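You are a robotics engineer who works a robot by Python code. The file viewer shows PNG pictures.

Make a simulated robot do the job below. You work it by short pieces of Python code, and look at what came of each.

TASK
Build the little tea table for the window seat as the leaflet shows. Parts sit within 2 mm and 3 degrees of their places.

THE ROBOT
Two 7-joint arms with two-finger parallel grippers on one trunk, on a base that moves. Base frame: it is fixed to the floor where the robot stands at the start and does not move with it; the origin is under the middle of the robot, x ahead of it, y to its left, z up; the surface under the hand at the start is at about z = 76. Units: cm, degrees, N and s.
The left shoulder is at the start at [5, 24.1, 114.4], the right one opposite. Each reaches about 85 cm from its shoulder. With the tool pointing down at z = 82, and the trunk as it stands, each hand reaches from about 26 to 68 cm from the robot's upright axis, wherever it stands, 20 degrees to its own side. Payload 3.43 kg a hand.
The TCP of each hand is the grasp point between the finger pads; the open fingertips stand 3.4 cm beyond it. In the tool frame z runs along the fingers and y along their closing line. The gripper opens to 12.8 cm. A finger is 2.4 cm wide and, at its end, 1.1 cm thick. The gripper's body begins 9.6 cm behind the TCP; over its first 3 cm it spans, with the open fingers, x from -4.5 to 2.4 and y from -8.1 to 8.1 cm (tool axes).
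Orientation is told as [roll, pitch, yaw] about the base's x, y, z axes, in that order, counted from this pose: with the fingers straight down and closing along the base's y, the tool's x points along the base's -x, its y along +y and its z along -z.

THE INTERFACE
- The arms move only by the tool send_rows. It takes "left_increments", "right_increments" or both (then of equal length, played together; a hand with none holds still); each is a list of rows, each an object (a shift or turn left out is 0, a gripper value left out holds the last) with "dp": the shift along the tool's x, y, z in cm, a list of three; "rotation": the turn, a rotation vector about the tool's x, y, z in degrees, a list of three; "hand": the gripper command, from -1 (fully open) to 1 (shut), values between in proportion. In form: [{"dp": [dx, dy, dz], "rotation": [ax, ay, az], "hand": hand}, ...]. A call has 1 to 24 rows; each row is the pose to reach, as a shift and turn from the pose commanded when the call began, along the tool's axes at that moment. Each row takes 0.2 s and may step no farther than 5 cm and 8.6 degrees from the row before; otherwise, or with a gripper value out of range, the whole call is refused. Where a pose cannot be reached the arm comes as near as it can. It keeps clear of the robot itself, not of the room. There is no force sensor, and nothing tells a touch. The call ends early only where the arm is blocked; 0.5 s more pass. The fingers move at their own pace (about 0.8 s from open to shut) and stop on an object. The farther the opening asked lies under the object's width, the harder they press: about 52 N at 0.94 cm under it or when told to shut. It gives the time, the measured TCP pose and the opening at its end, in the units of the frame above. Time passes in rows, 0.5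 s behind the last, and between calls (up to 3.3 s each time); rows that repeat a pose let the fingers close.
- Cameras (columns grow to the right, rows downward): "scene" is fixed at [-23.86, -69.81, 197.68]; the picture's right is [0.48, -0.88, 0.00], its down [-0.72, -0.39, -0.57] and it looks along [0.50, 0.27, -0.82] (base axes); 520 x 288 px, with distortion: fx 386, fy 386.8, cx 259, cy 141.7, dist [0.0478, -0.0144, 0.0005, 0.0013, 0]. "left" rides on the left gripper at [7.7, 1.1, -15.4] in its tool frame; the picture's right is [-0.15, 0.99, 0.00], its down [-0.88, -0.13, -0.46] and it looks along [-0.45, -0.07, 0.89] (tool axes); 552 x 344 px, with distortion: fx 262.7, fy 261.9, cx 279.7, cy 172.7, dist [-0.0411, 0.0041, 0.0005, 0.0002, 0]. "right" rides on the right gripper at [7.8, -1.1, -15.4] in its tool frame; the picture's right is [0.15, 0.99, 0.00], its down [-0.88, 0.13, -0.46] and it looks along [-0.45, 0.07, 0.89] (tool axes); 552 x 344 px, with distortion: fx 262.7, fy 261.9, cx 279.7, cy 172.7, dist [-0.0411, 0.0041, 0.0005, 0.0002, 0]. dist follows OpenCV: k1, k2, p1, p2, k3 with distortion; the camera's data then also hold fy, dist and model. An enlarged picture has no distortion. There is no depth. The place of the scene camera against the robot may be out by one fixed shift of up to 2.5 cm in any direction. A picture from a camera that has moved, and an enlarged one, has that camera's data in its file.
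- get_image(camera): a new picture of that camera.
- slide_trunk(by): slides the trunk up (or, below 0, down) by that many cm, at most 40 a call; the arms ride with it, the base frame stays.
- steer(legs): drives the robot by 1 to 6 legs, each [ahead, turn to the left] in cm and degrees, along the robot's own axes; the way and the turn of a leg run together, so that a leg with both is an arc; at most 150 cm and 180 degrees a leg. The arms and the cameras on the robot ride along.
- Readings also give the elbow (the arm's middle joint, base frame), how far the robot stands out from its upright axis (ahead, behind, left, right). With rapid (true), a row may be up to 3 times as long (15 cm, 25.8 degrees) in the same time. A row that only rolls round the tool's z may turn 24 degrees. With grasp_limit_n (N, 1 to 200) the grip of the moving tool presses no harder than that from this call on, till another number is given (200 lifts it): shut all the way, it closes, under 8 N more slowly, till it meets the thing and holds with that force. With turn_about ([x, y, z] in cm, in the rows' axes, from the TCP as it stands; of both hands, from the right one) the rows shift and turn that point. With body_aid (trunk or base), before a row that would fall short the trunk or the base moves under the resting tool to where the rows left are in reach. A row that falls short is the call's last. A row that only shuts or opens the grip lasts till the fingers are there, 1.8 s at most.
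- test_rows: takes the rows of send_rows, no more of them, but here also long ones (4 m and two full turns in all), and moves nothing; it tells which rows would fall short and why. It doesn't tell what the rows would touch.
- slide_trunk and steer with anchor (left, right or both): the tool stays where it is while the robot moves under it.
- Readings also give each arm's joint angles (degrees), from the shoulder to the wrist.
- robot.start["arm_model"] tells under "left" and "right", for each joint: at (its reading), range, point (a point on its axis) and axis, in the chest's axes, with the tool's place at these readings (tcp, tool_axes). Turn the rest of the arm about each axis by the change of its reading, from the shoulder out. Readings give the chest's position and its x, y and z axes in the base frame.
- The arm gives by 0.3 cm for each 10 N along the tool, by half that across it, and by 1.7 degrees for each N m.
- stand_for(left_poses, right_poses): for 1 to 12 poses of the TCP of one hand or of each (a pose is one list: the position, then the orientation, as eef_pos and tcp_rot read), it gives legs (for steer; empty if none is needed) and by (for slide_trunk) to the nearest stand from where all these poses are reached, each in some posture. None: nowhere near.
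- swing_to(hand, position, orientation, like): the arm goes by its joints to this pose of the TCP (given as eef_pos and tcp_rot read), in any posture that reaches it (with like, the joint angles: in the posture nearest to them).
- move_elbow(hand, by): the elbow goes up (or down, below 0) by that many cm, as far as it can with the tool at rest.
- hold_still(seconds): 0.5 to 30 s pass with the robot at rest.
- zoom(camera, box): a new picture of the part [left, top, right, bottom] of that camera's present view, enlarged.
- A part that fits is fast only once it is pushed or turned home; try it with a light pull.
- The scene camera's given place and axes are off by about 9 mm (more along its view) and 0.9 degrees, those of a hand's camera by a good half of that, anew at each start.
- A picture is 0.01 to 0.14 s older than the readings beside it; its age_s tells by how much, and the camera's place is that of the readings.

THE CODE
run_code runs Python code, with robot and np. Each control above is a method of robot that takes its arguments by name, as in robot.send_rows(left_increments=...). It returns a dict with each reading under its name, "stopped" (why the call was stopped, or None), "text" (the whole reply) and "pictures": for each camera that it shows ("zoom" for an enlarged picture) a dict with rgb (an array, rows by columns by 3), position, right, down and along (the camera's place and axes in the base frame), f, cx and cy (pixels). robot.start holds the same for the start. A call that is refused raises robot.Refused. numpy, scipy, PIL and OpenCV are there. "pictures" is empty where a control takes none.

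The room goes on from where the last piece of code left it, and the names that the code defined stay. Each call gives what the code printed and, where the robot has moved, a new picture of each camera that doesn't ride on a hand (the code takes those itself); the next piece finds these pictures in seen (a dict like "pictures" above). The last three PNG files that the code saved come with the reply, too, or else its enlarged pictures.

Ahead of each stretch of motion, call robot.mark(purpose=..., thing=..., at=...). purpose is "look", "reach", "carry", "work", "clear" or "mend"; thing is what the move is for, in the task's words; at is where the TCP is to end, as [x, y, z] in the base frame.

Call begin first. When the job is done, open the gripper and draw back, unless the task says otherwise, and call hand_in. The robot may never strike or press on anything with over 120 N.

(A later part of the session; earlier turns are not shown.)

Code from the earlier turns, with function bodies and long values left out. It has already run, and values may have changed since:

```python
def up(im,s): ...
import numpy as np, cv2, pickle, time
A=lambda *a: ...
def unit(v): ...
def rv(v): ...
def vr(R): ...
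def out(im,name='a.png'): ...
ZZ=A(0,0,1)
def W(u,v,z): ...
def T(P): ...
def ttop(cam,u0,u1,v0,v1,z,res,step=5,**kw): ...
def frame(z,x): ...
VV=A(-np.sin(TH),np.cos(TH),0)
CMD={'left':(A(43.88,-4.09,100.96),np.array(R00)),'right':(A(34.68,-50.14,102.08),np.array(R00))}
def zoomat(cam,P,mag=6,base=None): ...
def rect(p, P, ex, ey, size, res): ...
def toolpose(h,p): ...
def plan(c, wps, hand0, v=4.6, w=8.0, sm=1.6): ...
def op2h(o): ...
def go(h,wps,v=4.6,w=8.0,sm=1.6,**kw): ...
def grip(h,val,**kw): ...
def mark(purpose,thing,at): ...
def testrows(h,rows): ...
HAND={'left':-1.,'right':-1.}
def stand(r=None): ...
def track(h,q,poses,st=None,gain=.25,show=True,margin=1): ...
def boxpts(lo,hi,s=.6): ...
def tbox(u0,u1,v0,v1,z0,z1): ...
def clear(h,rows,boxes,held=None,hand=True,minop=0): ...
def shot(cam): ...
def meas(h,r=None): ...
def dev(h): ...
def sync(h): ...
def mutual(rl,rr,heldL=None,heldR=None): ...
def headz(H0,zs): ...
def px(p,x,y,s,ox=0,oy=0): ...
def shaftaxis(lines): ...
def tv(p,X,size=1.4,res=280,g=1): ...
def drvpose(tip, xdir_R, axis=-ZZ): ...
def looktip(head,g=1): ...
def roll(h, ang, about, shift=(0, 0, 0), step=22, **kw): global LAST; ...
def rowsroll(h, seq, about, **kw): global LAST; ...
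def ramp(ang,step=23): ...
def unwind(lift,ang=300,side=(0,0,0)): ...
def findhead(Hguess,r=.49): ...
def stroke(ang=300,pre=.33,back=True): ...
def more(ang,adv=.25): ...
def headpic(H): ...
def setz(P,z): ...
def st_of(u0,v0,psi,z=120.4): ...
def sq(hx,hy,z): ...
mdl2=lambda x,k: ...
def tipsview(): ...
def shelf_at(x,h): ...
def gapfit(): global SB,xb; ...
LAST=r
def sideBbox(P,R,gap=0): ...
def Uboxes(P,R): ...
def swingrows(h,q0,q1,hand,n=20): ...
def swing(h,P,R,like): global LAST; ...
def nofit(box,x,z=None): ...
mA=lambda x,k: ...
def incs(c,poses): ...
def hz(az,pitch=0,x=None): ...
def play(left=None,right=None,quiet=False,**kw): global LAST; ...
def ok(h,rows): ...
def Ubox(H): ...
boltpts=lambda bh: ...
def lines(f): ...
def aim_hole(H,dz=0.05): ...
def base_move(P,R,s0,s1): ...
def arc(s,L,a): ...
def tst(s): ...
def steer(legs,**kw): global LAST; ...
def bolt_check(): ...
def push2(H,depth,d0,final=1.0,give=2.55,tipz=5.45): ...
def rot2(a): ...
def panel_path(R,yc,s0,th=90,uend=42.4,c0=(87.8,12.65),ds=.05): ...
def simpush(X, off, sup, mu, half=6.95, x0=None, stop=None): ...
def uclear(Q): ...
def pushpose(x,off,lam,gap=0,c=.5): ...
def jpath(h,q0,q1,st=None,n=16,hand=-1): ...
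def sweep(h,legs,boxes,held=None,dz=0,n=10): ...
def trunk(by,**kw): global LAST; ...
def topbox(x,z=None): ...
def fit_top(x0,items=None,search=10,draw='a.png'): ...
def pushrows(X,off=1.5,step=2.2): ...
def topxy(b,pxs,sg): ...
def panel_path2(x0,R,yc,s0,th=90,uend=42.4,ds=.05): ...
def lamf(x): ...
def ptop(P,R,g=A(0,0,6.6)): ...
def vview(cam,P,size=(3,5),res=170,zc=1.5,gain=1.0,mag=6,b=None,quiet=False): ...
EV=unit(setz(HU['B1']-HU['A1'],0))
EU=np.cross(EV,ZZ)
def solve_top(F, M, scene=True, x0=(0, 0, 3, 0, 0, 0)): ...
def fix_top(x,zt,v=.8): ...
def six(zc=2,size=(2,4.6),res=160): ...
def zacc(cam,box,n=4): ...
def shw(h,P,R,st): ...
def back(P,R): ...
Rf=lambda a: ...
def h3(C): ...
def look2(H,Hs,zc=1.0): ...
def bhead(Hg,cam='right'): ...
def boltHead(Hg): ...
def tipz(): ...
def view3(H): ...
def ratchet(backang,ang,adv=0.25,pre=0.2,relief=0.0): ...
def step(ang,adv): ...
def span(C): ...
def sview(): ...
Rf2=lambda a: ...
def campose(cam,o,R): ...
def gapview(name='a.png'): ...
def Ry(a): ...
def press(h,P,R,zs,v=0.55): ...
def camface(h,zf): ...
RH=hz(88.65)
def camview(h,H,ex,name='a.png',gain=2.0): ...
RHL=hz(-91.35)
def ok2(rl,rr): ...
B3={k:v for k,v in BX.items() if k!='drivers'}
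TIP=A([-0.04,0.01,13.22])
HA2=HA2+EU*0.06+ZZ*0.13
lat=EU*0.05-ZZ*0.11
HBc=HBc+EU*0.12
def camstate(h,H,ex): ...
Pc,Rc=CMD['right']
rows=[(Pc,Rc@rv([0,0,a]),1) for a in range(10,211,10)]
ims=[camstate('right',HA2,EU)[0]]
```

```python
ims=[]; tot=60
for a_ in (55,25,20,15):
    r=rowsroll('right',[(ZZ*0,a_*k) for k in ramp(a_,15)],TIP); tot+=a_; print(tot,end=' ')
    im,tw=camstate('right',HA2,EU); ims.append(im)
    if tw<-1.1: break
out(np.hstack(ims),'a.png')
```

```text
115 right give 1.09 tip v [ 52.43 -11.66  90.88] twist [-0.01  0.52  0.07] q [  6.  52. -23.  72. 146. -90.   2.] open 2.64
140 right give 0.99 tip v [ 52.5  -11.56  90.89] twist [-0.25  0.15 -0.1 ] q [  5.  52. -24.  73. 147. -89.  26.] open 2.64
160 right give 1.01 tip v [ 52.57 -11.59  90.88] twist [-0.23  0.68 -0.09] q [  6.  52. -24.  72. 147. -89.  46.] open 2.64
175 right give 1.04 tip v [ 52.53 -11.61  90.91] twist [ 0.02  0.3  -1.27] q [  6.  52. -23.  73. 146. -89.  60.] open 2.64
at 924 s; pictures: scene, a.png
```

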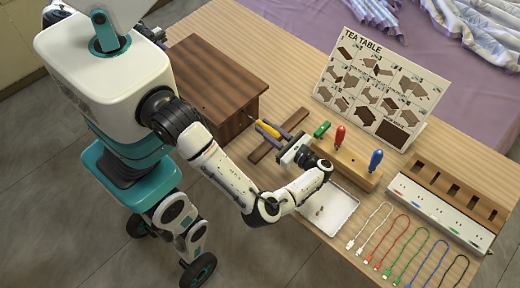

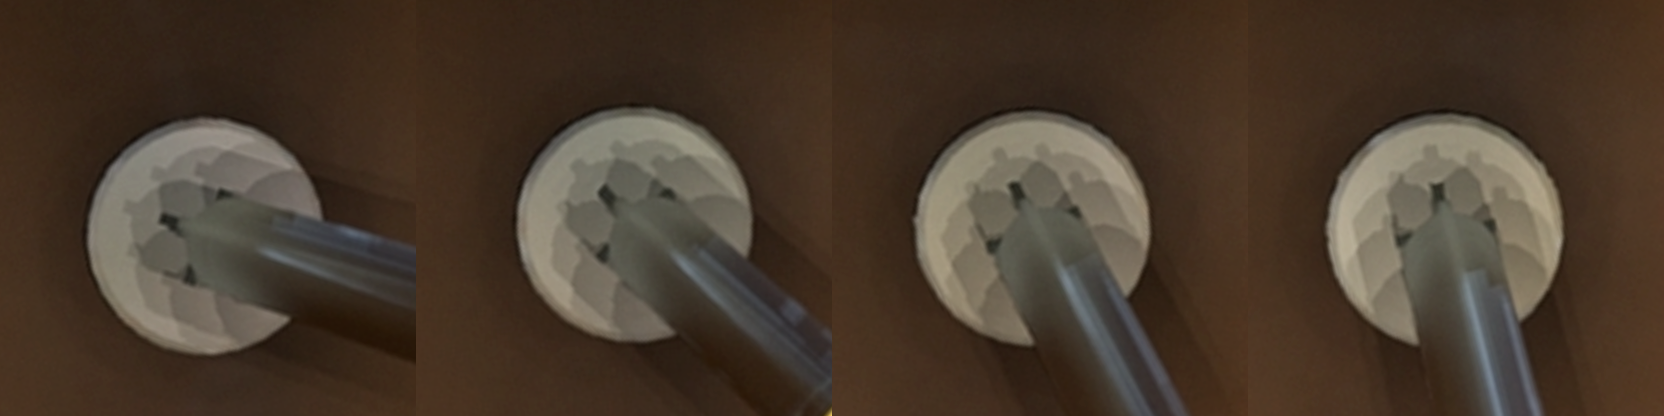

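```python
r=rowsroll('right',[(ZZ*0,2.5),(ZZ*0,5)],TIP)
im,tw=camstate('right',HA2,EU); out(up(np.hstack([ims[-1],im]),2),'a.png')
```

```text
right give 1.17 tip v [ 52.56 -11.74  90.86] twist [ 0.02  0.44 -1.04] q [  6.  52. -24.  72. 147. -89.  65.] open 2.64
at 926 s; pictures: scene, a.png
```

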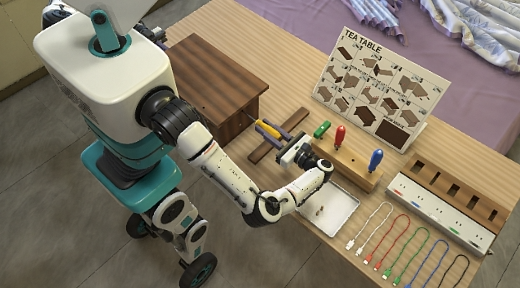

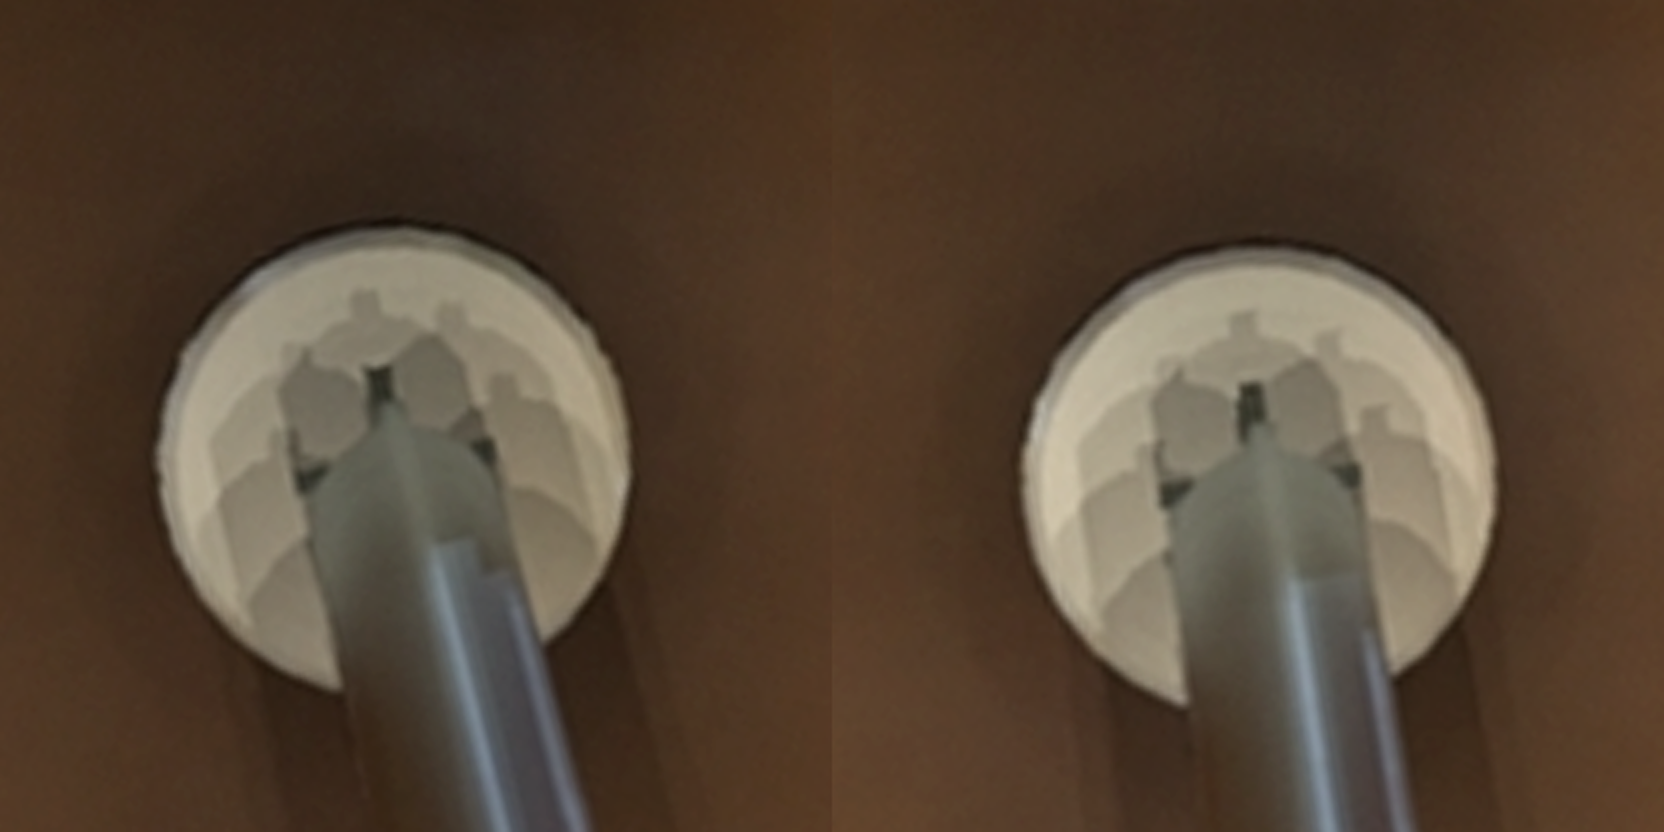

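```python
rl=plan(CMD['left'],[(CMD['left'][0]-EV*0.45,None,None,0.4)],HAND['left'])
rr=plan(CMD['right'],[(CMD['right'][0]+EV*0.3,None,1,0.3)],1)
play(left=rl,right=rr,quiet=True)
ims=[im]; tot=180
for a_ in (6,6):
    r=rowsroll('right',[(ZZ*0,a_/2),(ZZ*0,a_)],TIP); tot+=a_; print(tot,end=' ')
    im,tw=camstate('right',HA2,EU); ims.append(im)
    if tw<-1.8: break
out(up(np.hstack(ims),1.5),'a.png')
```

```text
186 right give 1.39 tip v [ 52.61 -11.66  90.75] twist [-0.16 -0.29 -1.8 ] q [  5.  52. -23.  73. 146. -88.  71.] open 2.64
192 right give 1.62 tip v [ 52.62 -11.89  90.63] twist [-0.21 -0.01 -0.89] q [  6.  53. -25.  72. 147. -89.  77.] open 2.65
at 931 s; pictures: scene, a.png
```

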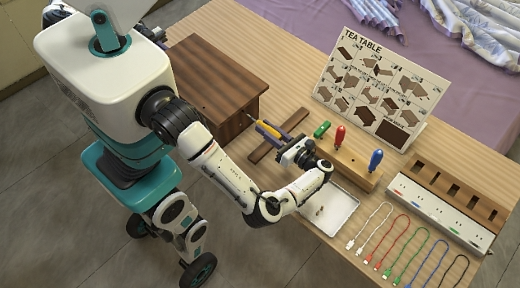

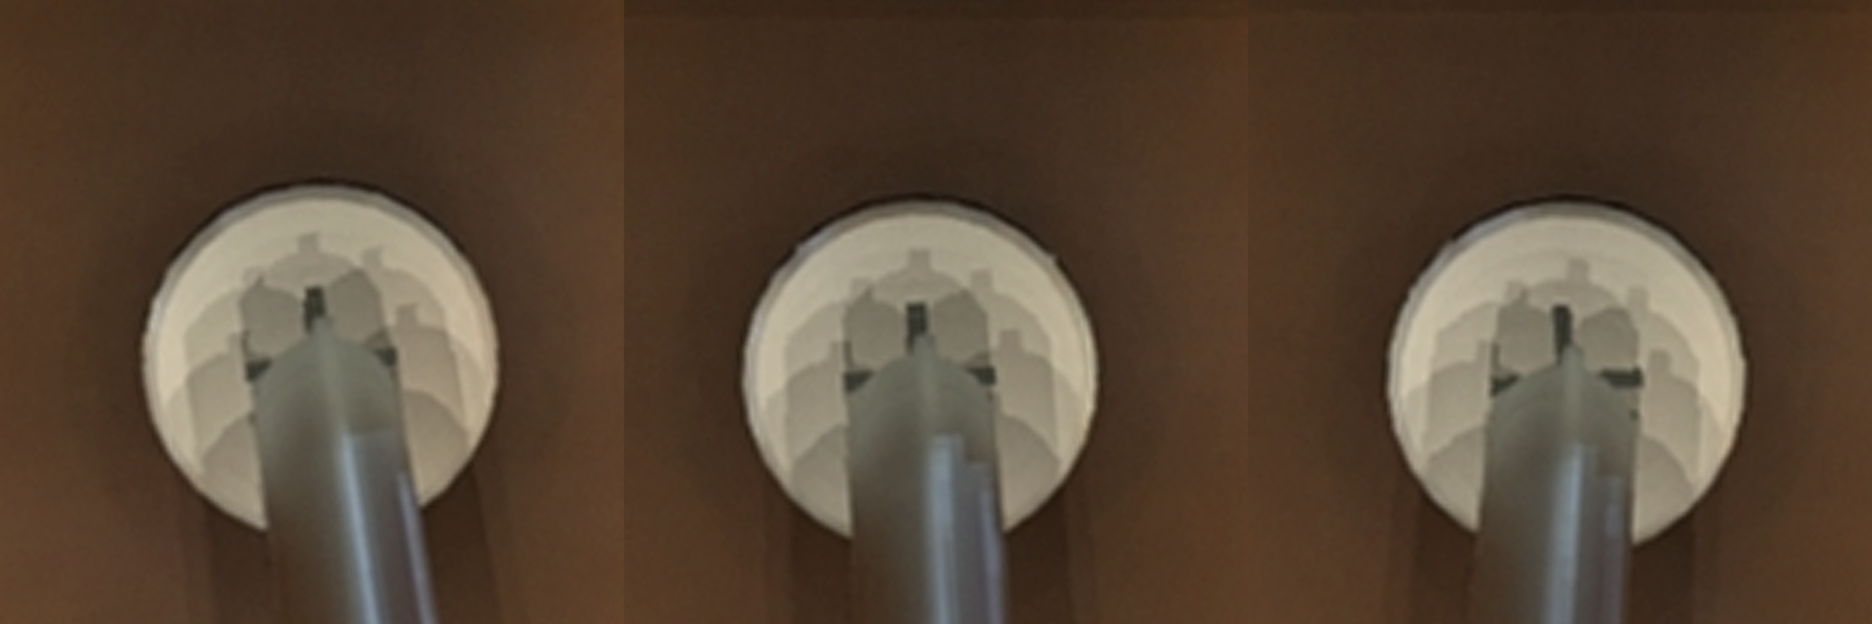

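```python
Pc,Rc=CMD['right']; Pl_,Rl_=CMD['left']
RU_=hz(88.65,0,ZZ)
Play=W(52,-6.0,96.55-0.25)
rr=plan(CMD['right'],[(Pc-EV*1.7,Rc@rv([0,0,-3]),1,0.8),(Pc-EV*6.0,Rc@rv([0,0,-10]),1,3),(setz(Pc-EV*6.2,97.5),RU_,1,3.5),(Play+ZZ*1.6-EV*3,RU_,1),(Play+ZZ*0.6,RU_,1,1.5)],1)
Plw=W(53.3,37,100)
rl=plan(CMD['left'],[(Pl_+EV*1.4,RHL,None,0.65),(Pl_+EV*7,RHL,None,3)],HAND['left'])
heldD=np.vstack([boxpts([-0.35,-0.35,3],[0.35,0.35,13.3],0.4),boxpts([-1.55,-1.35,-5.4],[1.55,1.35,5.5],0.6)])
c=clear('right',[(p+ZZ*0.25,R,op2h(2.7)) for p,R,_ in rr[4:]],B3,heldD); print(len(rr),len(rl),c)
if ok2(rl,rr) and min(v[0] for v in c.values())>0.5:
    mark('carry','cross-head screwdriver, to be passed to the left hand',Play)
    play(left=rl,right=rr)
    Pm,Rm=camview('left',HBc,-EU,'b.png',gain=1.1)
    p=zoomat('scene',W(52,-5,95),4); out(up(p['rgb'],2),'c.png')
    r=shot('right'); out(up(r['rgb'],2),'a.png')
```

```text
14 6 {'A': (2.45, 9), 'pinsA': (1.4, 9), 'rack': (5.78, 0), 'Tkey': (2.04, 0), 'top': (0.65, 9), 'red': (5.15, 0)}
left T [53.77 32.4  90.84] err(uvz) [-0.05  0.03  0.52] rot [-0.1 -0.1 -0.2] open 0.46 q [60, 59, -117, 56, 12, 97, 38]
right T [51.92 -6.24 97.19] err(uvz) [-0.08 -0.24  0.29] rot [ 0.  -0.2 -0.1] open 2.65 q [4, 42, -25, 104, 130, -60, 88]
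target in tool [-0.03  0.04  9.11]
at 936 s; pictures: scene, b.png, c.png, a.png
```

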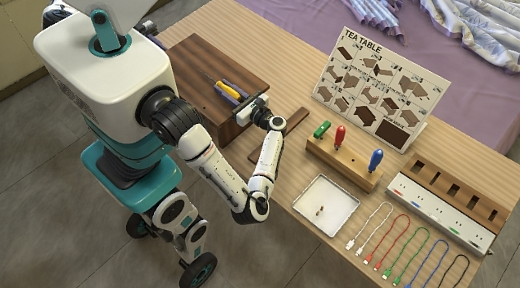

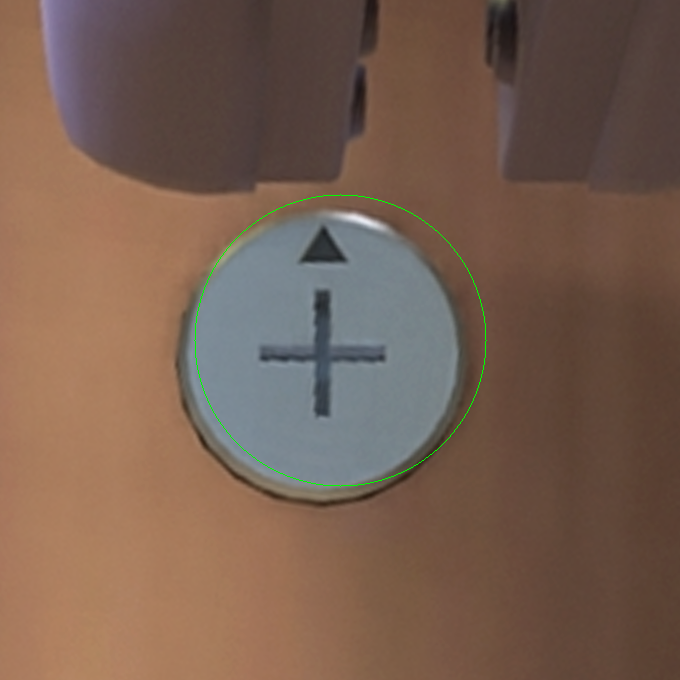

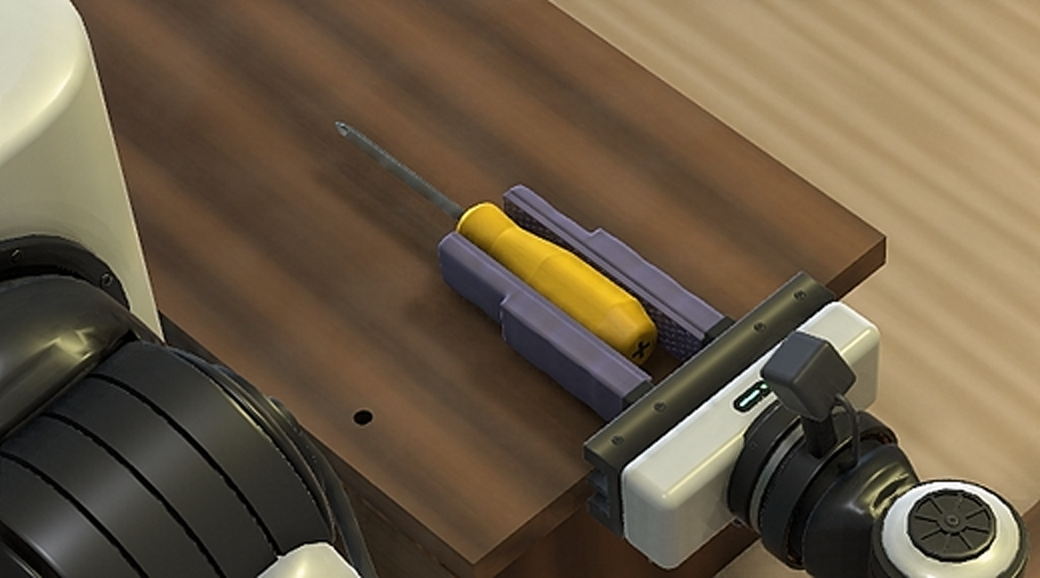

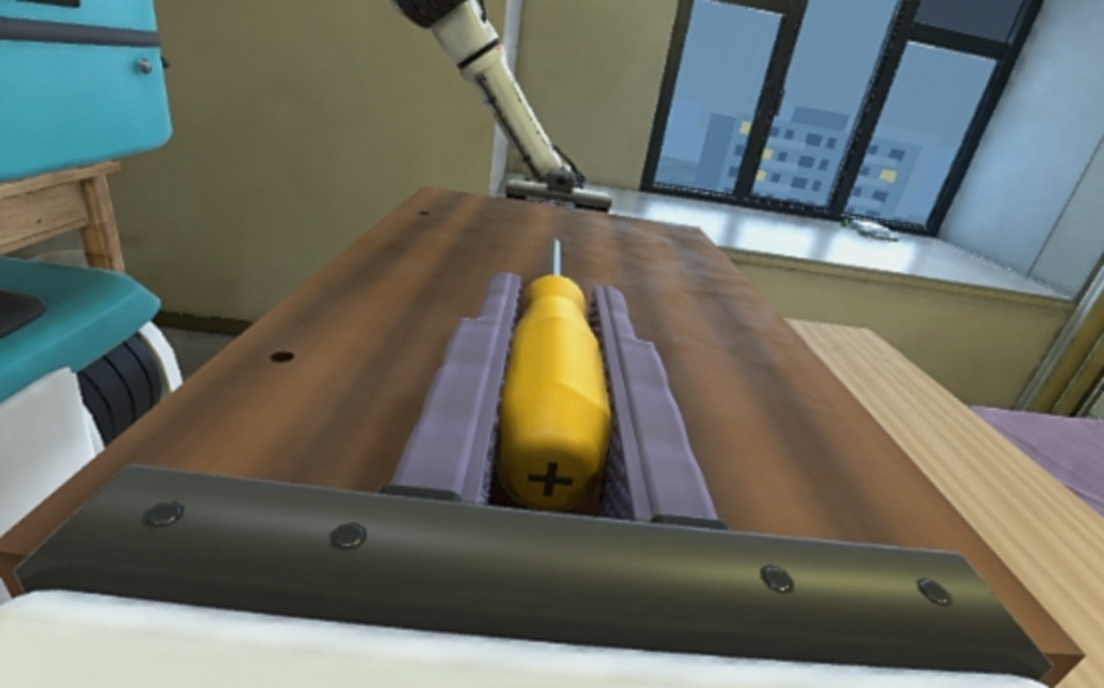

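```python
Pc=CMD['right'][0]
go('right',[(Pc-ZZ*0.75,RU_,1,0.4)])
grip('right',op2h(5.0))
Pc=CMD['right'][0]
RX=frame(-ZZ,EV)
Psh=W(52.1,0.6,103.0)
rr=plan(CMD['right'],[(Pc+ZZ*3.4,RU_,None,2.2),(Pc+ZZ*6+EV*2,hz(88.65,35,ZZ),op2h(4)),(Psh,RX,op2h(2.6))],HAND['right'])
B3['drv']=tbox(50.3,53.7,-12,7,95,98.1)
c=clear('right',rr[2:],B3); print(len(rr),c)
res=track('right',LAST['right_joint angles'],[r_[:2] for r_ in rr[3::4]]+[rr[-1][:2]],stand())
print(testrows('right',rr))
p=zoomat('scene',W(52,-5,95),4); out(up(p['rgb'],2),'c.png')
```

```text
right T [51.86 -6.24 96.5 ] err(uvz) [-0.14 -0.24  0.35] rot [-0.2 -0.2 -0.1] open 2.65 q [4, 42, -26, 104, 130, -61, 87]
right T [51.96 -6.12 96.42] err(uvz) [-0.04 -0.12  0.27] rot [-0.4 -0.2 -0.1] open 4.99 q [4, 41, -26, 103, 130, -60, 87]
15 {'A': (4.99, 0), 'pinsA': (4.62, 0), 'top': (1.87, 0), 'drv': (0.57, 1)}
[ 52  -5 100] [ 13  50 -30 116 119 -53 108] elb [ 11 -47 -20] 
[ 52  -3 102] [ 44  48 -47 126  89 -68 154] elb [ 21 -46 -15] 
[ 52  -1 103] [  66   25  -60  118   79 -100  171] elb [ 32 -35 -11] ERR 2.9
[ 52   1 103] [  71   10  -64  108   77 -114  171] elb [ 34 -28  -9] ERR 5.8
every row is in reach
at 937 s; pictures: scene, c.png
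```

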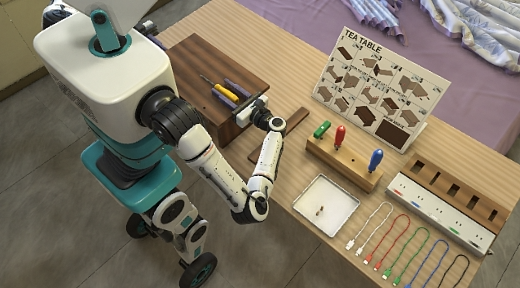

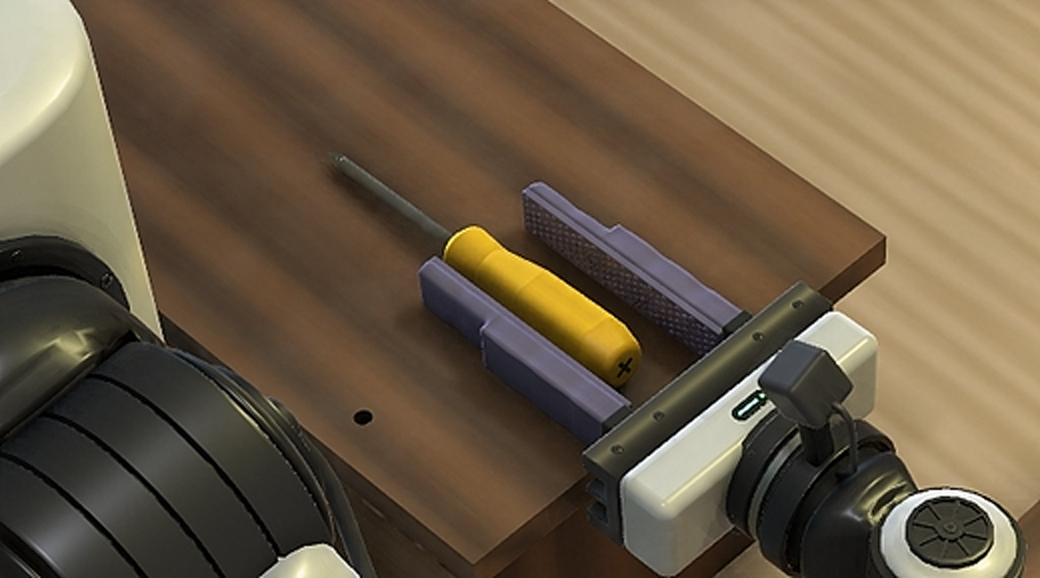

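```python
RX=hz(88.65,82,ZZ+EV)
Psh=W(51.6,0.2,102.3)
rr=plan(CMD['right'],[(Pc+ZZ*3.6,RU_,op2h(5.4),2.0),(Pc+ZZ*6+EV*2,hz(88.65,35,ZZ),op2h(4)),(Psh,RX,op2h(2.8))],HAND['right'])
c=clear('right',rr[2:],B3); print(len(rr),c)
if ok('right',rr):
    mark('reach','cross-head screwdriver, by its shaft',Psh)
    play(right=rr)
    out(ttop('right',48,56,-4,9,96.0,80,step=1),'a.png')
    out(ttop('scene',47,56,-13,9,96.1,60,step=1),'b.png')
```

```text
14 {'A': (4.85, 0), 'pinsA': (4.52, 0), 'top': (1.73, 0), 'drv': (0.55, 9)}
STOPPED None {'right': 13} ['row 13 (row 13: joint 6, 7 at its end (1 is at the shoulder); short by 0.6 cm and 6.0 degrees)']
right T [ 51.69  -0.69 102.42] err(uvz) [ 0.04  0.04 -0.01] rot [-0.  -0.   0.1] open 2.82 q [52, 16, -46, 120, 69, -114, 173]
Traceback (most recent call last):
  File "code335", line 7, in <module>
    play(right=rr)
    ~~~~^^^^^^^^^^
  File "code136", line 16, in play
    print('STOPPED',r['stopped'],short,[r[key] for key in r if 'out of reach' in key]); report(r,d); raise RuntimeError('stopped')
                                                                                                     ^^^^^^^^^^^^^^^^^^^^^^^^^^^^^
RuntimeError: stopped
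at 940 s; pictures: scene
```

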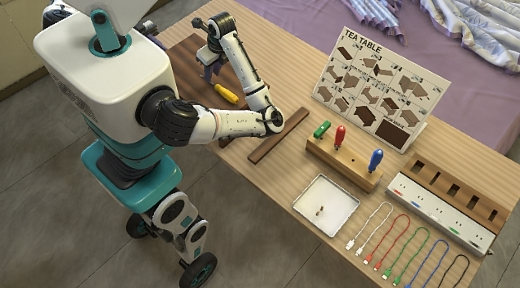

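```python
Pc,Rc=CMD['right']; print(np.round(T(Rc[:,2]),3),np.round(T(Rc[:,0]),3),np.round(T(Rc[:,1]),3),T(Pc+Rc[:,2]*3.4))
out(ttop('right',48,56,-4,9,95.8,80,step=1),'a.png')
out(ttop('scene',47,56,-13,9,96.2,60,step=1),'b.png')
r=shot('right'); out(up(r['rgb'],2),'c.png')
```

```text
[ 0.008  0.29  -0.957] [0.023 0.957 0.29 ] [ 1.    -0.024  0.001] [51.674  0.262 99.175]
at 940 s; pictures: a.png, b.png, c.png
```

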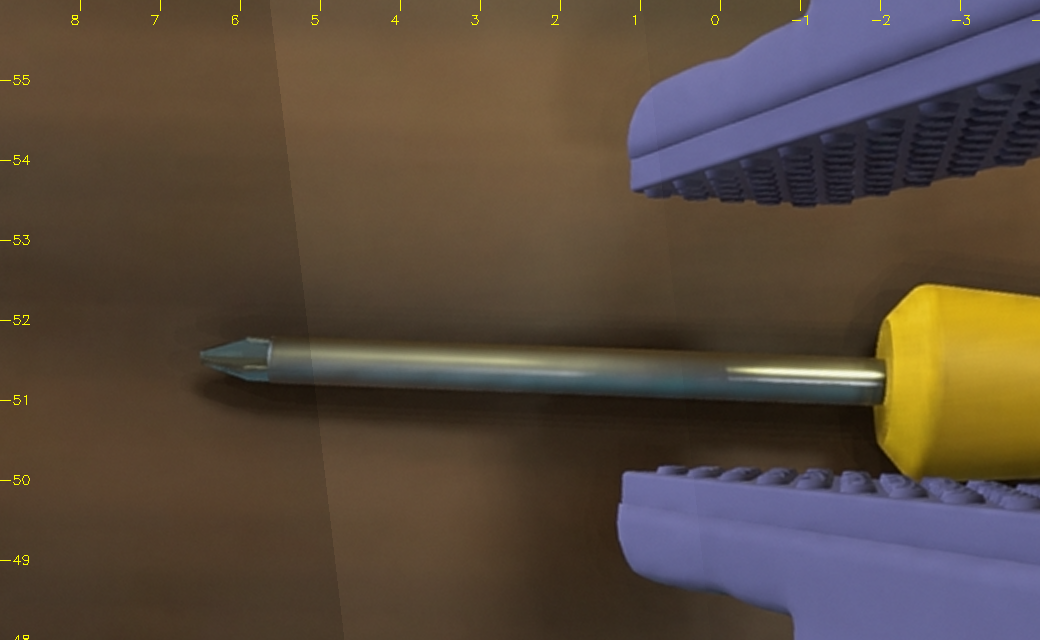

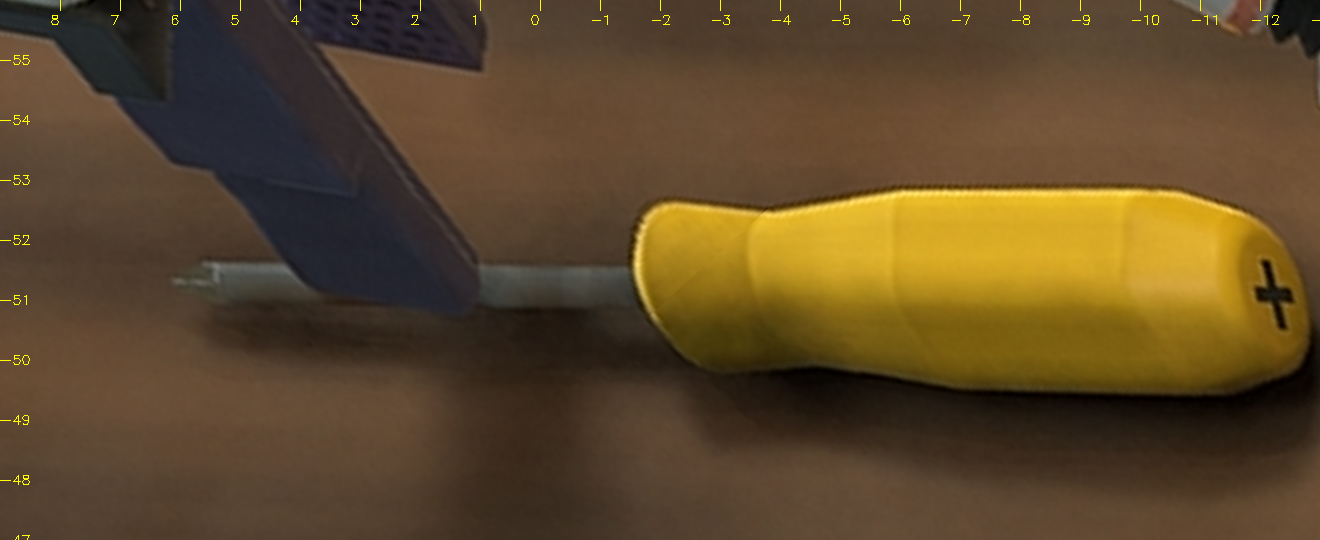

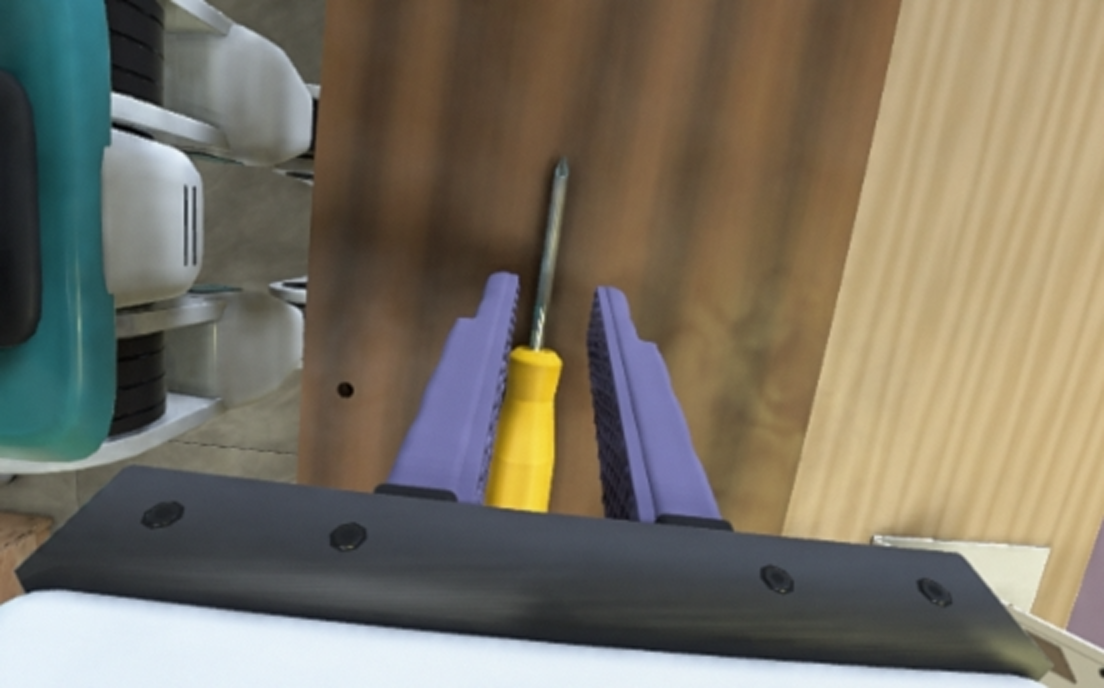

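```python
r=robot.move_elbow(hand='right',by=12); LAST=r; print(r['right_joint angles'],r['stopped'])
e=meas('right')[0]-CMD['right'][0]
for pit in (88,85,82,78):
    RX=hz(87.8,pit,ZZ+EV)
    Ft=W(51.31,0.0,95.2+1.2*np.cos(np.radians(pit)))
    Pk=Ft-RX[:,2]*3.4-e
    rr=plan(CMD['right'],[(Pk+ZZ*1.5,RX,op2h(2.0),2.0),(Pk,RX,op2h(1.8),0.9)],HAND['right'])
    t=testrows('right',rr); print(pit,t[:100])
    res=track('right',LAST['right_joint angles'],[rr[-1][:2]],stand())
    if t.startswith('every') and res[-1][0][6]<169.5: break
```

```text
[52.4, 16.1, -46.3, 119.6, 69.1, -114.4, 172.8] None
88 right hand would fall short: row 2, 3, 4, 5 (row 2: joint 6, 7 at its end (1 is at the shoulder); sh
[51  0 99] [  60   12  -61  112   67 -114  171] elb [ 32 -29 -15] ERR 4.2
85 right hand would fall short: row 2, 3, 4, 5 (row 2: joint 6, 7 at its end (1 is at the shoulder); sh
[51  0 99] [  57   13  -59  114   66 -114  171] elb [ 31 -29 -16] ERR 3.2
82 right hand would fall short: row 2, 3, 4, 5 (row 2: joint 6, 7 at its end (1 is at the shoulder); sh
[51  0 99] [  54   14  -56  116   65 -114  171] elb [ 30 -30 -17] ERR 2.2
78 every row is in reach
[51 -1 99] [  51   16  -52  118   64 -114  171] elb [ 29 -31 -18] ERR 0.7
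at 941 s; pictures: scene
```

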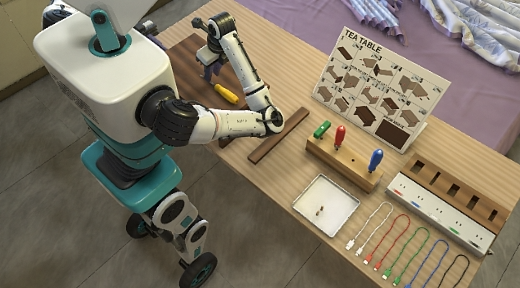

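```python
pit=75; RX=hz(87.8,pit,ZZ+EV)
Ft=W(51.32,0.3,95.15+1.2*np.cos(np.radians(pit)))
Pk=Ft-RX[:,2]*3.4-e
rr=plan(CMD['right'],[(Pk+ZZ*1.5,RX,op2h(2.0),2.0),(Pk,RX,op2h(1.8),0.9)],HAND['right'])
if ok('right',rr):
    mark('reach','cross-head screwdriver, by its shaft',Pk)
    play(right=rr)
    out(ttop('right',48,55,-4,8,95.9,80,step=1),'a.png')
    p=zoomat('scene',W(51.3,-1,96),6); out(up(p['rgb'],2),'c.png')
```

```text
right T [51.16 -0.62 98.83] err(uvz) [-0.14 -0.03  0.07] rot [-0.2  0.4  0.2] open 1.79 q [50, 18, -52, 119, 66, -111, 172]
at 943 s; pictures: scene, a.png, c.png
```

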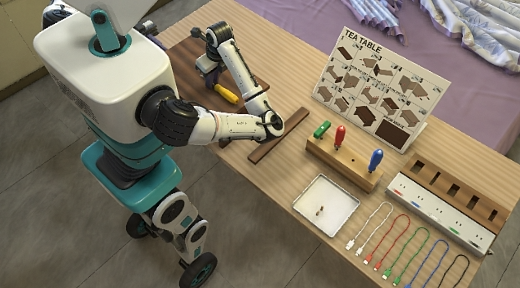

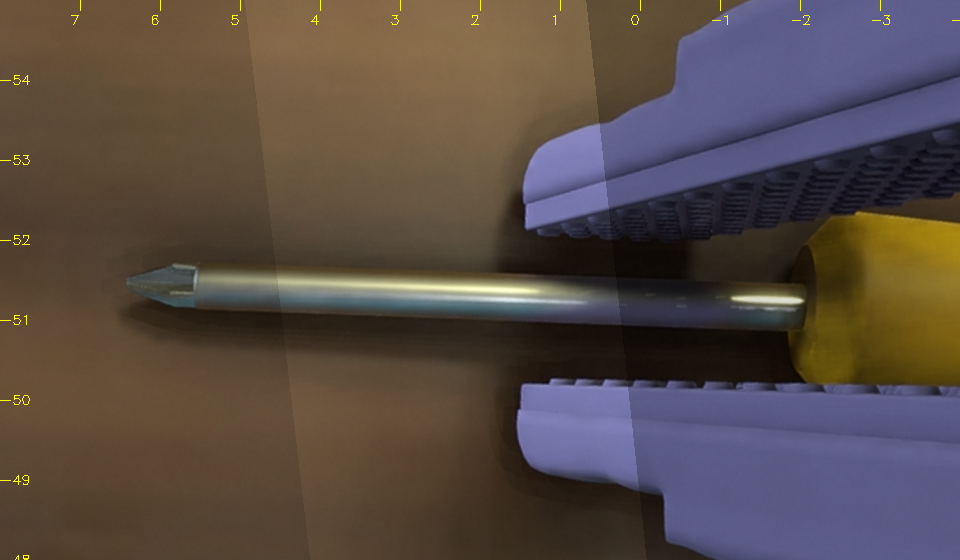

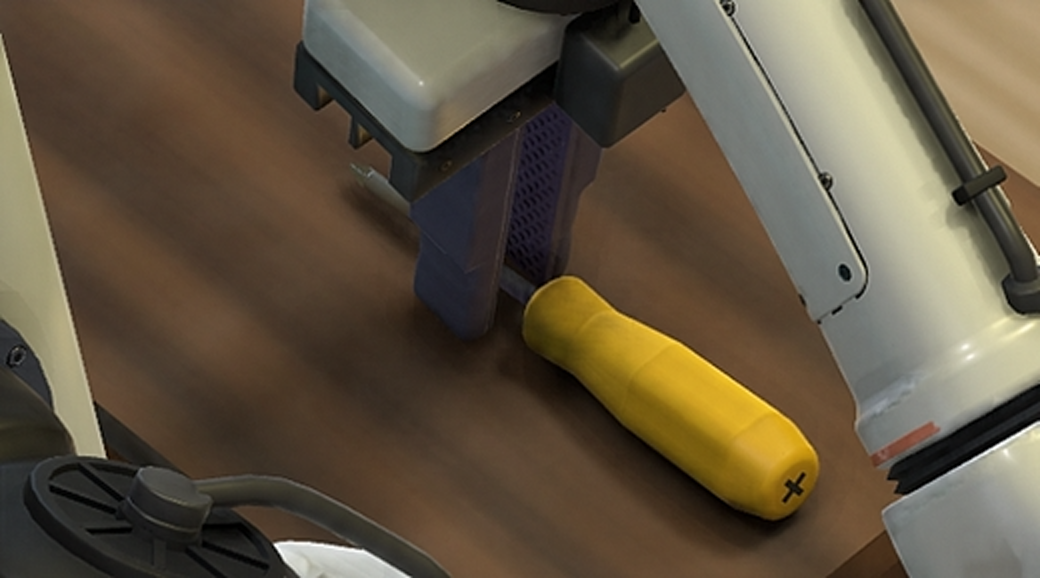

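```python
r=grip('right',1)
Pc,Rc=CMD['right']
DT=Rc.T@unit(W(0.038,1,-0.052)); SH=A([0.1,0,2.95])
print(np.round(DT,3))
def Rv_(az): return frame(-ZZ,W(np.cos(np.radians(az)),np.sin(np.radians(az)),0))
PHo=W(52,9,104.5); RHo=Rv_(-88)
rr=plan(CMD['right'],[(Pc+ZZ*2.5,Rc,1,1.8),(Pc+ZZ*5+VV*1,rv([0,0,35])@Rc,1),(W(52,4,104.5),Rv_(180)),(PHo,RHo)],1,w=8.4)
tt=np.arange(-13,6.1,0.5); heldX=np.vstack([SH+DT*t+A([0,dy,dz_])*(1.5 if t<-2 else 0.3) for t in tt for dy,dz_ in ((1,0),(-1,0),(0,1),(0,-1))])
dw=RHo@DT; S0=PHo+RHo@SH
RLh=frame(dw,-ZZ); Plh=S0-dw*(7.3+11.5)
rl=[CMD['left']+(HAND['left'],)]*10+plan(CMD['left'],[(W(53,34,99),hz(-90,8),op2h(3)),(Plh,RLh,op2h(5.0),3.5)],HAND['left'])
B3.pop('drv',None)
c=clear('right',rr[2:],B3,heldX); cl=clear('left',rl,B3); m=mutual(rl,rr,None,heldX); print(len(rr),len(rl),c,cl,m,np.round(T(Plh),1))
res=track('right',LAST['right_joint angles'],[r_[:2] for r_ in rr[4::5]]+[rr[-1][:2]],stand())
if 0.25<r['right_opening']<0.7 and ok2(rl,rr) and min(v[0] for v in c.values())>0.9 and min(v[0] for v in cl.values())>0.9 and m[0]>1.5:
    mark('carry','cross-head screwdriver, to be passed to the left hand',PHo)
    play(left=rl,right=rr)
    r=shot('left'); out(up(r['rgb'],2),'a.png')
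    p=zoomat('scene',S0-dw*4,4); out(up(p['rgb'],2),'c.png')
    r=shot('right'); out(up(r['rgb'],2),'b.png')
```

```text
right T [51.15 -0.61 98.84] err(uvz) [-0.14 -0.02  0.08] rot [-0.2  0.4  0.2] open 0.4 q [50, 18, -52, 119, 66, -111, 172]
[0.951 0.011 0.309]
25 17 {'A': (4.88, 0), 'pinsA': (3.85, 0), 'top': (2.65, 0)} {'B': (5.72, 0), 'pinsB': (6.19, 10), 'table': (4.14, 0), 'top': (3.42, 10)} (np.float64(2.6), 24) [ 51.6  26.8 107.4]
[ 51   0 103] [  61   17  -54  113   79 -110  153] elb [ 32 -32 -13] 
[ 52   2 104] [  76   12  -67  104   87 -108  116] elb [ 35 -29  -7] 
[ 52   5 104] [  86    7  -77  101   88 -103   79] elb [ 36 -26  -2] 
[ 52   7 104] [ 91   3 -82  97  92 -98  37] elb [ 36 -24   1] 
[ 52   9 104] [ 93   0 -84  93  94 -96   1] elb [ 36 -22   2] 
[ 52   9 104] [ 94   0 -85  93  94 -95   1] elb [ 36 -22   2] 
left T [ 51.63  26.7  107.52] err(uvz) [ 0.05 -0.08  0.17] rot [0.  0.2 0.4] open 4.94 q [91, 90, -106, 108, -18, 67, 81]
right T [ 51.82   8.97 104.55] err(uvz) [-0.18 -0.03  0.05] rot [-0.1 -0.1  0.3] open 0.4 q [89, 0, -80, 94, 90, -100, 2]
at 949 s; pictures: scene, a.png, c.png, b.png
```

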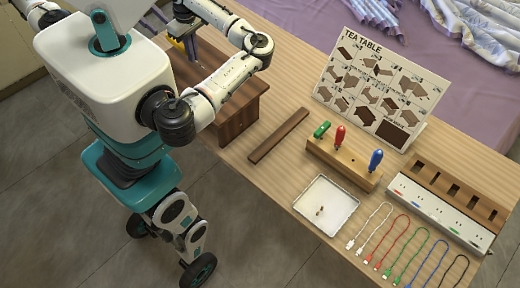

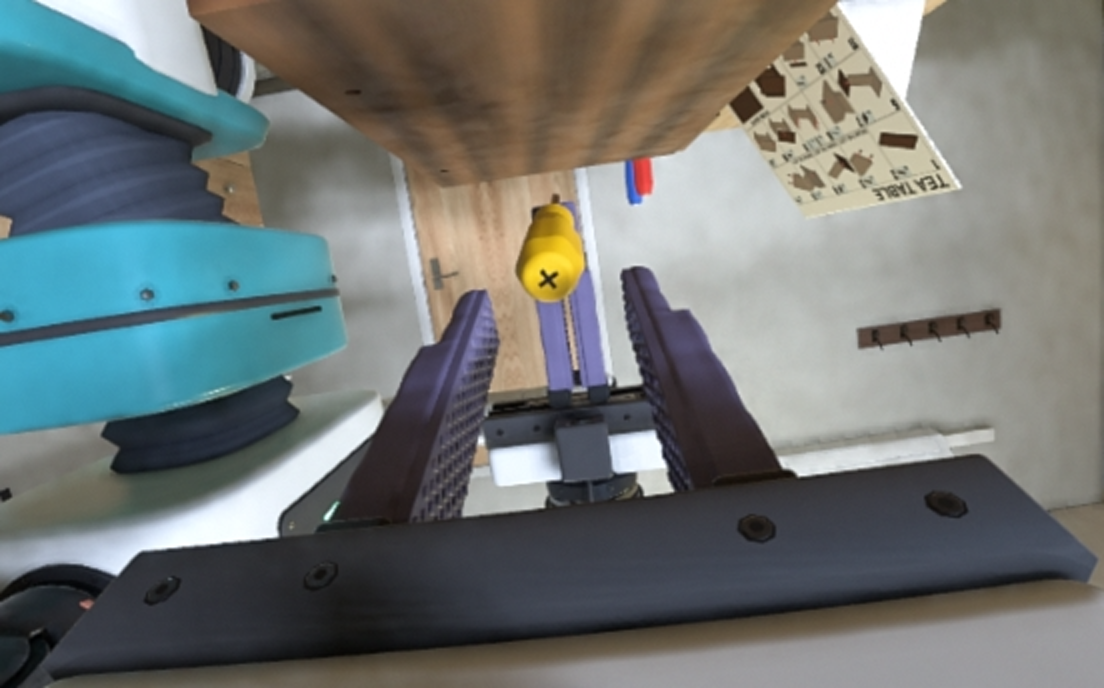

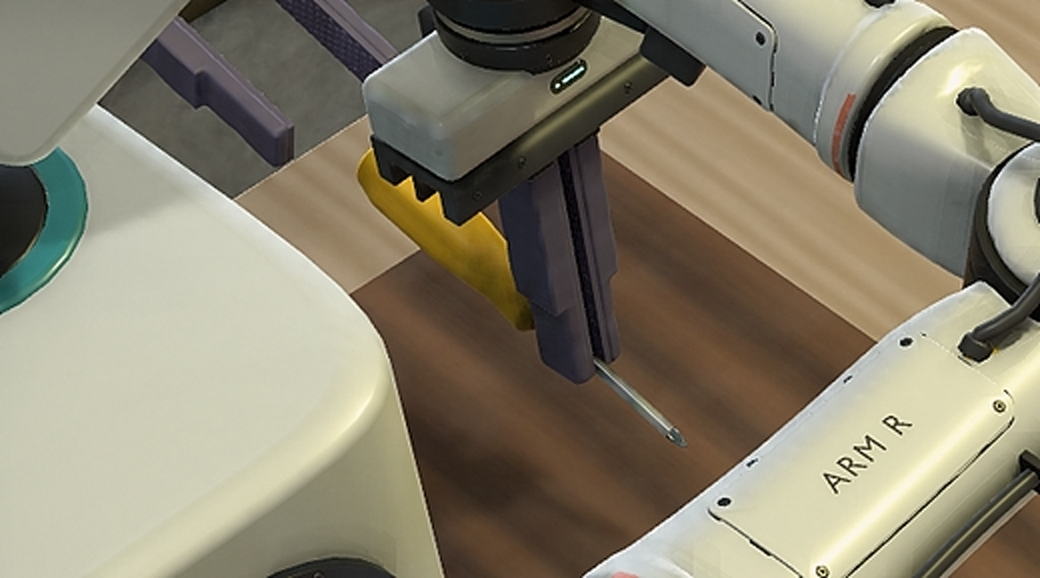

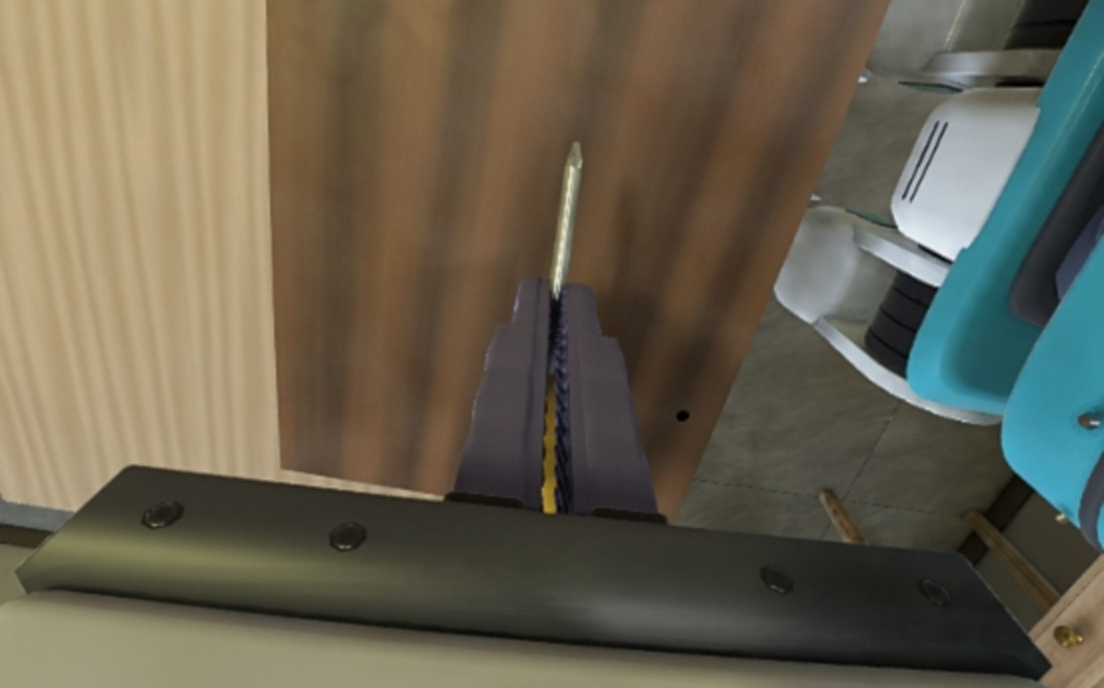

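```python
def rayz(p,x,y): return A(p['position']),unit(A(p['along'])+A(p['right'])*(x-p['cx'])/p['f']+A(p['down'])*(y-p['cy'])/p['f'])
def tri(rs):
    M=sum(np.eye(3)-np.outer(d,d) for o,d in rs); b=sum((np.eye(3)-np.outer(d,d))@o for o,d in rs); X=np.linalg.solve(M,b)
    return X,[round(np.linalg.norm(np.cross(X-o,d)),2) for o,d in rs]
Tg=S0+dw*6.1; Bg=S0-dw*12.5
pR=zoomat('right',Tg); pS=zoomat('scene',Tg); pL=zoomat('left',Bg+dw*3,4)
Pm,Rm=toolpose('left',pL)
imB,fB=rect(pL,Bg,Rm[:,1],-Rm[:,0],5,130)
out(np.vstack([np.hstack([pR['rgb'],cv2.copyMakeBorder(pS['rgb'],0,344-pS['rgb'].shape[0],0,0,0)]),np.hstack([pL['rgb'],np.zeros((344,pS['rgb'].shape[1],3),np.uint8)])]),'a.png'); out(imB,'b.png')
print(pS['rgb'].shape,pR['rgb'].shape)
```

```text
Traceback (most recent call last):
  File "code340", line 9, in <module>
    out(np.vstack([np.hstack([pR['rgb'],cv2.copyMakeBorder(pS['rgb'],0,344-pS['rgb'].shape[0],0,0,0)]),np.hstack([pL['rgb'],np.zeros((344,pS['rgb'].shape[1],3),np.uint8)])]),'a.png'); out(imB,'b.png')
                   ~~~~~~~~~^^^^^^^^^^^^^^^^^^^^^^^^^^^^^^^^^^^^^^^^^^^^^^^^^^^^^^^^^^^^^^^^^^^^^^^^^^
ValueError: all the input array dimensions except for the concatenation axis must match exactly, but along dimension 0, the array at index 0 has size 347 and the array at index 1 has size 344
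at 949 s; pictures: 2999_zoom.png, 3001_zoom.png, 3003_zoom.png
```

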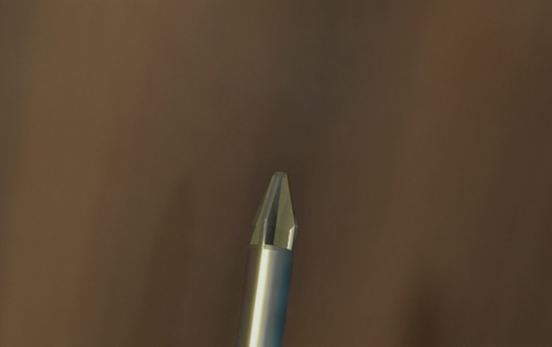

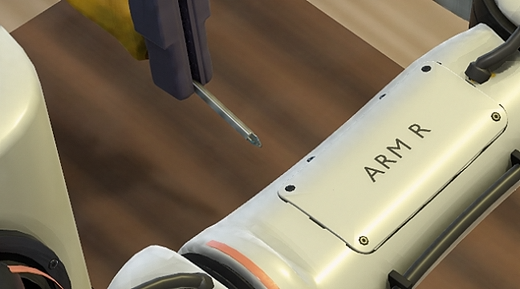

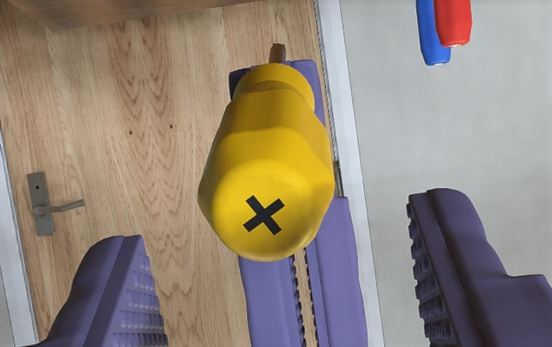

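```python
Xt,res=tri([rayz(pR,281,172),rayz(pS,261,146),rayz(pL,278,46)]); print('tip',np.round(T(Xt),2),res,'model',np.round(T(Tg),2))
o,d=rayz(pL,264.5,213.5)
# butt: on the ray, 18.6 from the tip
b=d@(o-Xt); t=-b-np.sqrt(b*b-((o-Xt)@(o-Xt)-18.6**2)); Xb=o+d*t; print('butt',np.round(T(Xb),2),'model',np.round(T(Bg),2))
dn=unit(Xt-Xb); print(np.round(T(dn),3),np.round(T(dw),3))
imB,fB=rect(pL,Xb,Rm[:,1],-Rm[:,0],5,130); out(imB,'b.png')
```

```text
tip [52.13  3.04 99.6 ] [np.float64(0.06), np.float64(0.03), np.float64(0.05)] model [52.14  3.1  99.67]
butt [ 51.49  20.73 105.31] model [ 51.73  20.79 105.41]
[ 0.034 -0.951 -0.307] [ 0.022 -0.951 -0.309]
at 949 s; pictures: b.png
```

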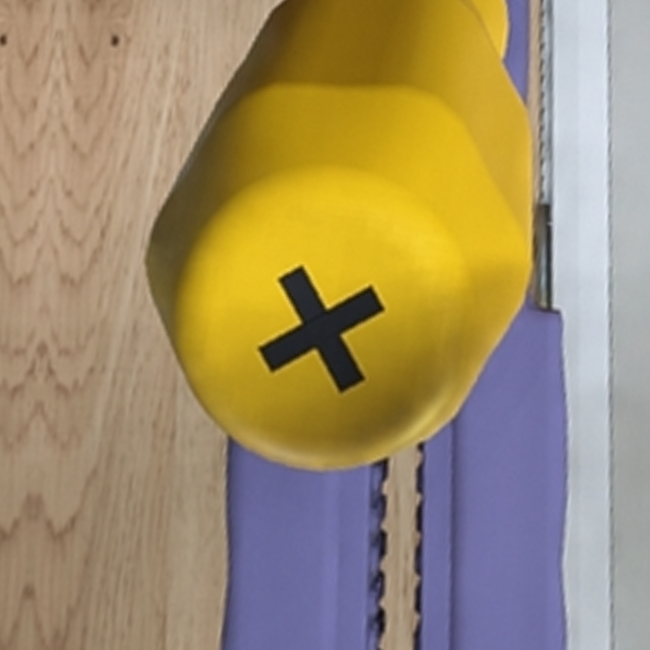

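```python
RLg=frame(dn,-ZZ)@rv([0,0,-29])
e=meas('left')[0]-CMD['left'][0]
Plg=Xt-dn*13.0
rl=plan(CMD['left'],[(Plg-dn*9.0-e,RLg,op2h(4.8),2.5),(Plg-dn*2-e,RLg,op2h(4.6),2.8),(Plg-e,RLg,op2h(4.2),1.5)],HAND['left'])
m=mutual(rl,[CMD['right']+(1,)]); print(len(rl),m,clear('left',rl,B3))
if ok('left',rl) and m[0]>0.8:
    mark('reach','cross-head screwdriver, from the right hand',Plg)
    play(left=rl)
    pL=zoomat('left',Xb+dn*3,3); Pm,Rm=toolpose('left',pL)
    imB,fB=rect(pL,Pm-Rm[:,2]*5.6,Rm[:,1],-Rm[:,0],8,100); out(imB,'b.png')
    print(np.round(Rm.T@(Xb-Pm),2),np.round(Rm.T@(Xt-Pm),2))
```

```text
9 (np.float64(1.5), 8) {'pinsB': (7.48, 8), 'top': (4.96, 8)}
left T [ 51.54  15.32 103.8 ] err(uvz) [-0.07 -0.17  0.34] rot [0.  0.  0.2] open 4.16 q [89, 78, -113, 119, -16, 42, 107]
[ 0.01  0.11 -5.56] [ 0.04  0.09 13.04]
at 952 s; pictures: scene, b.png
```

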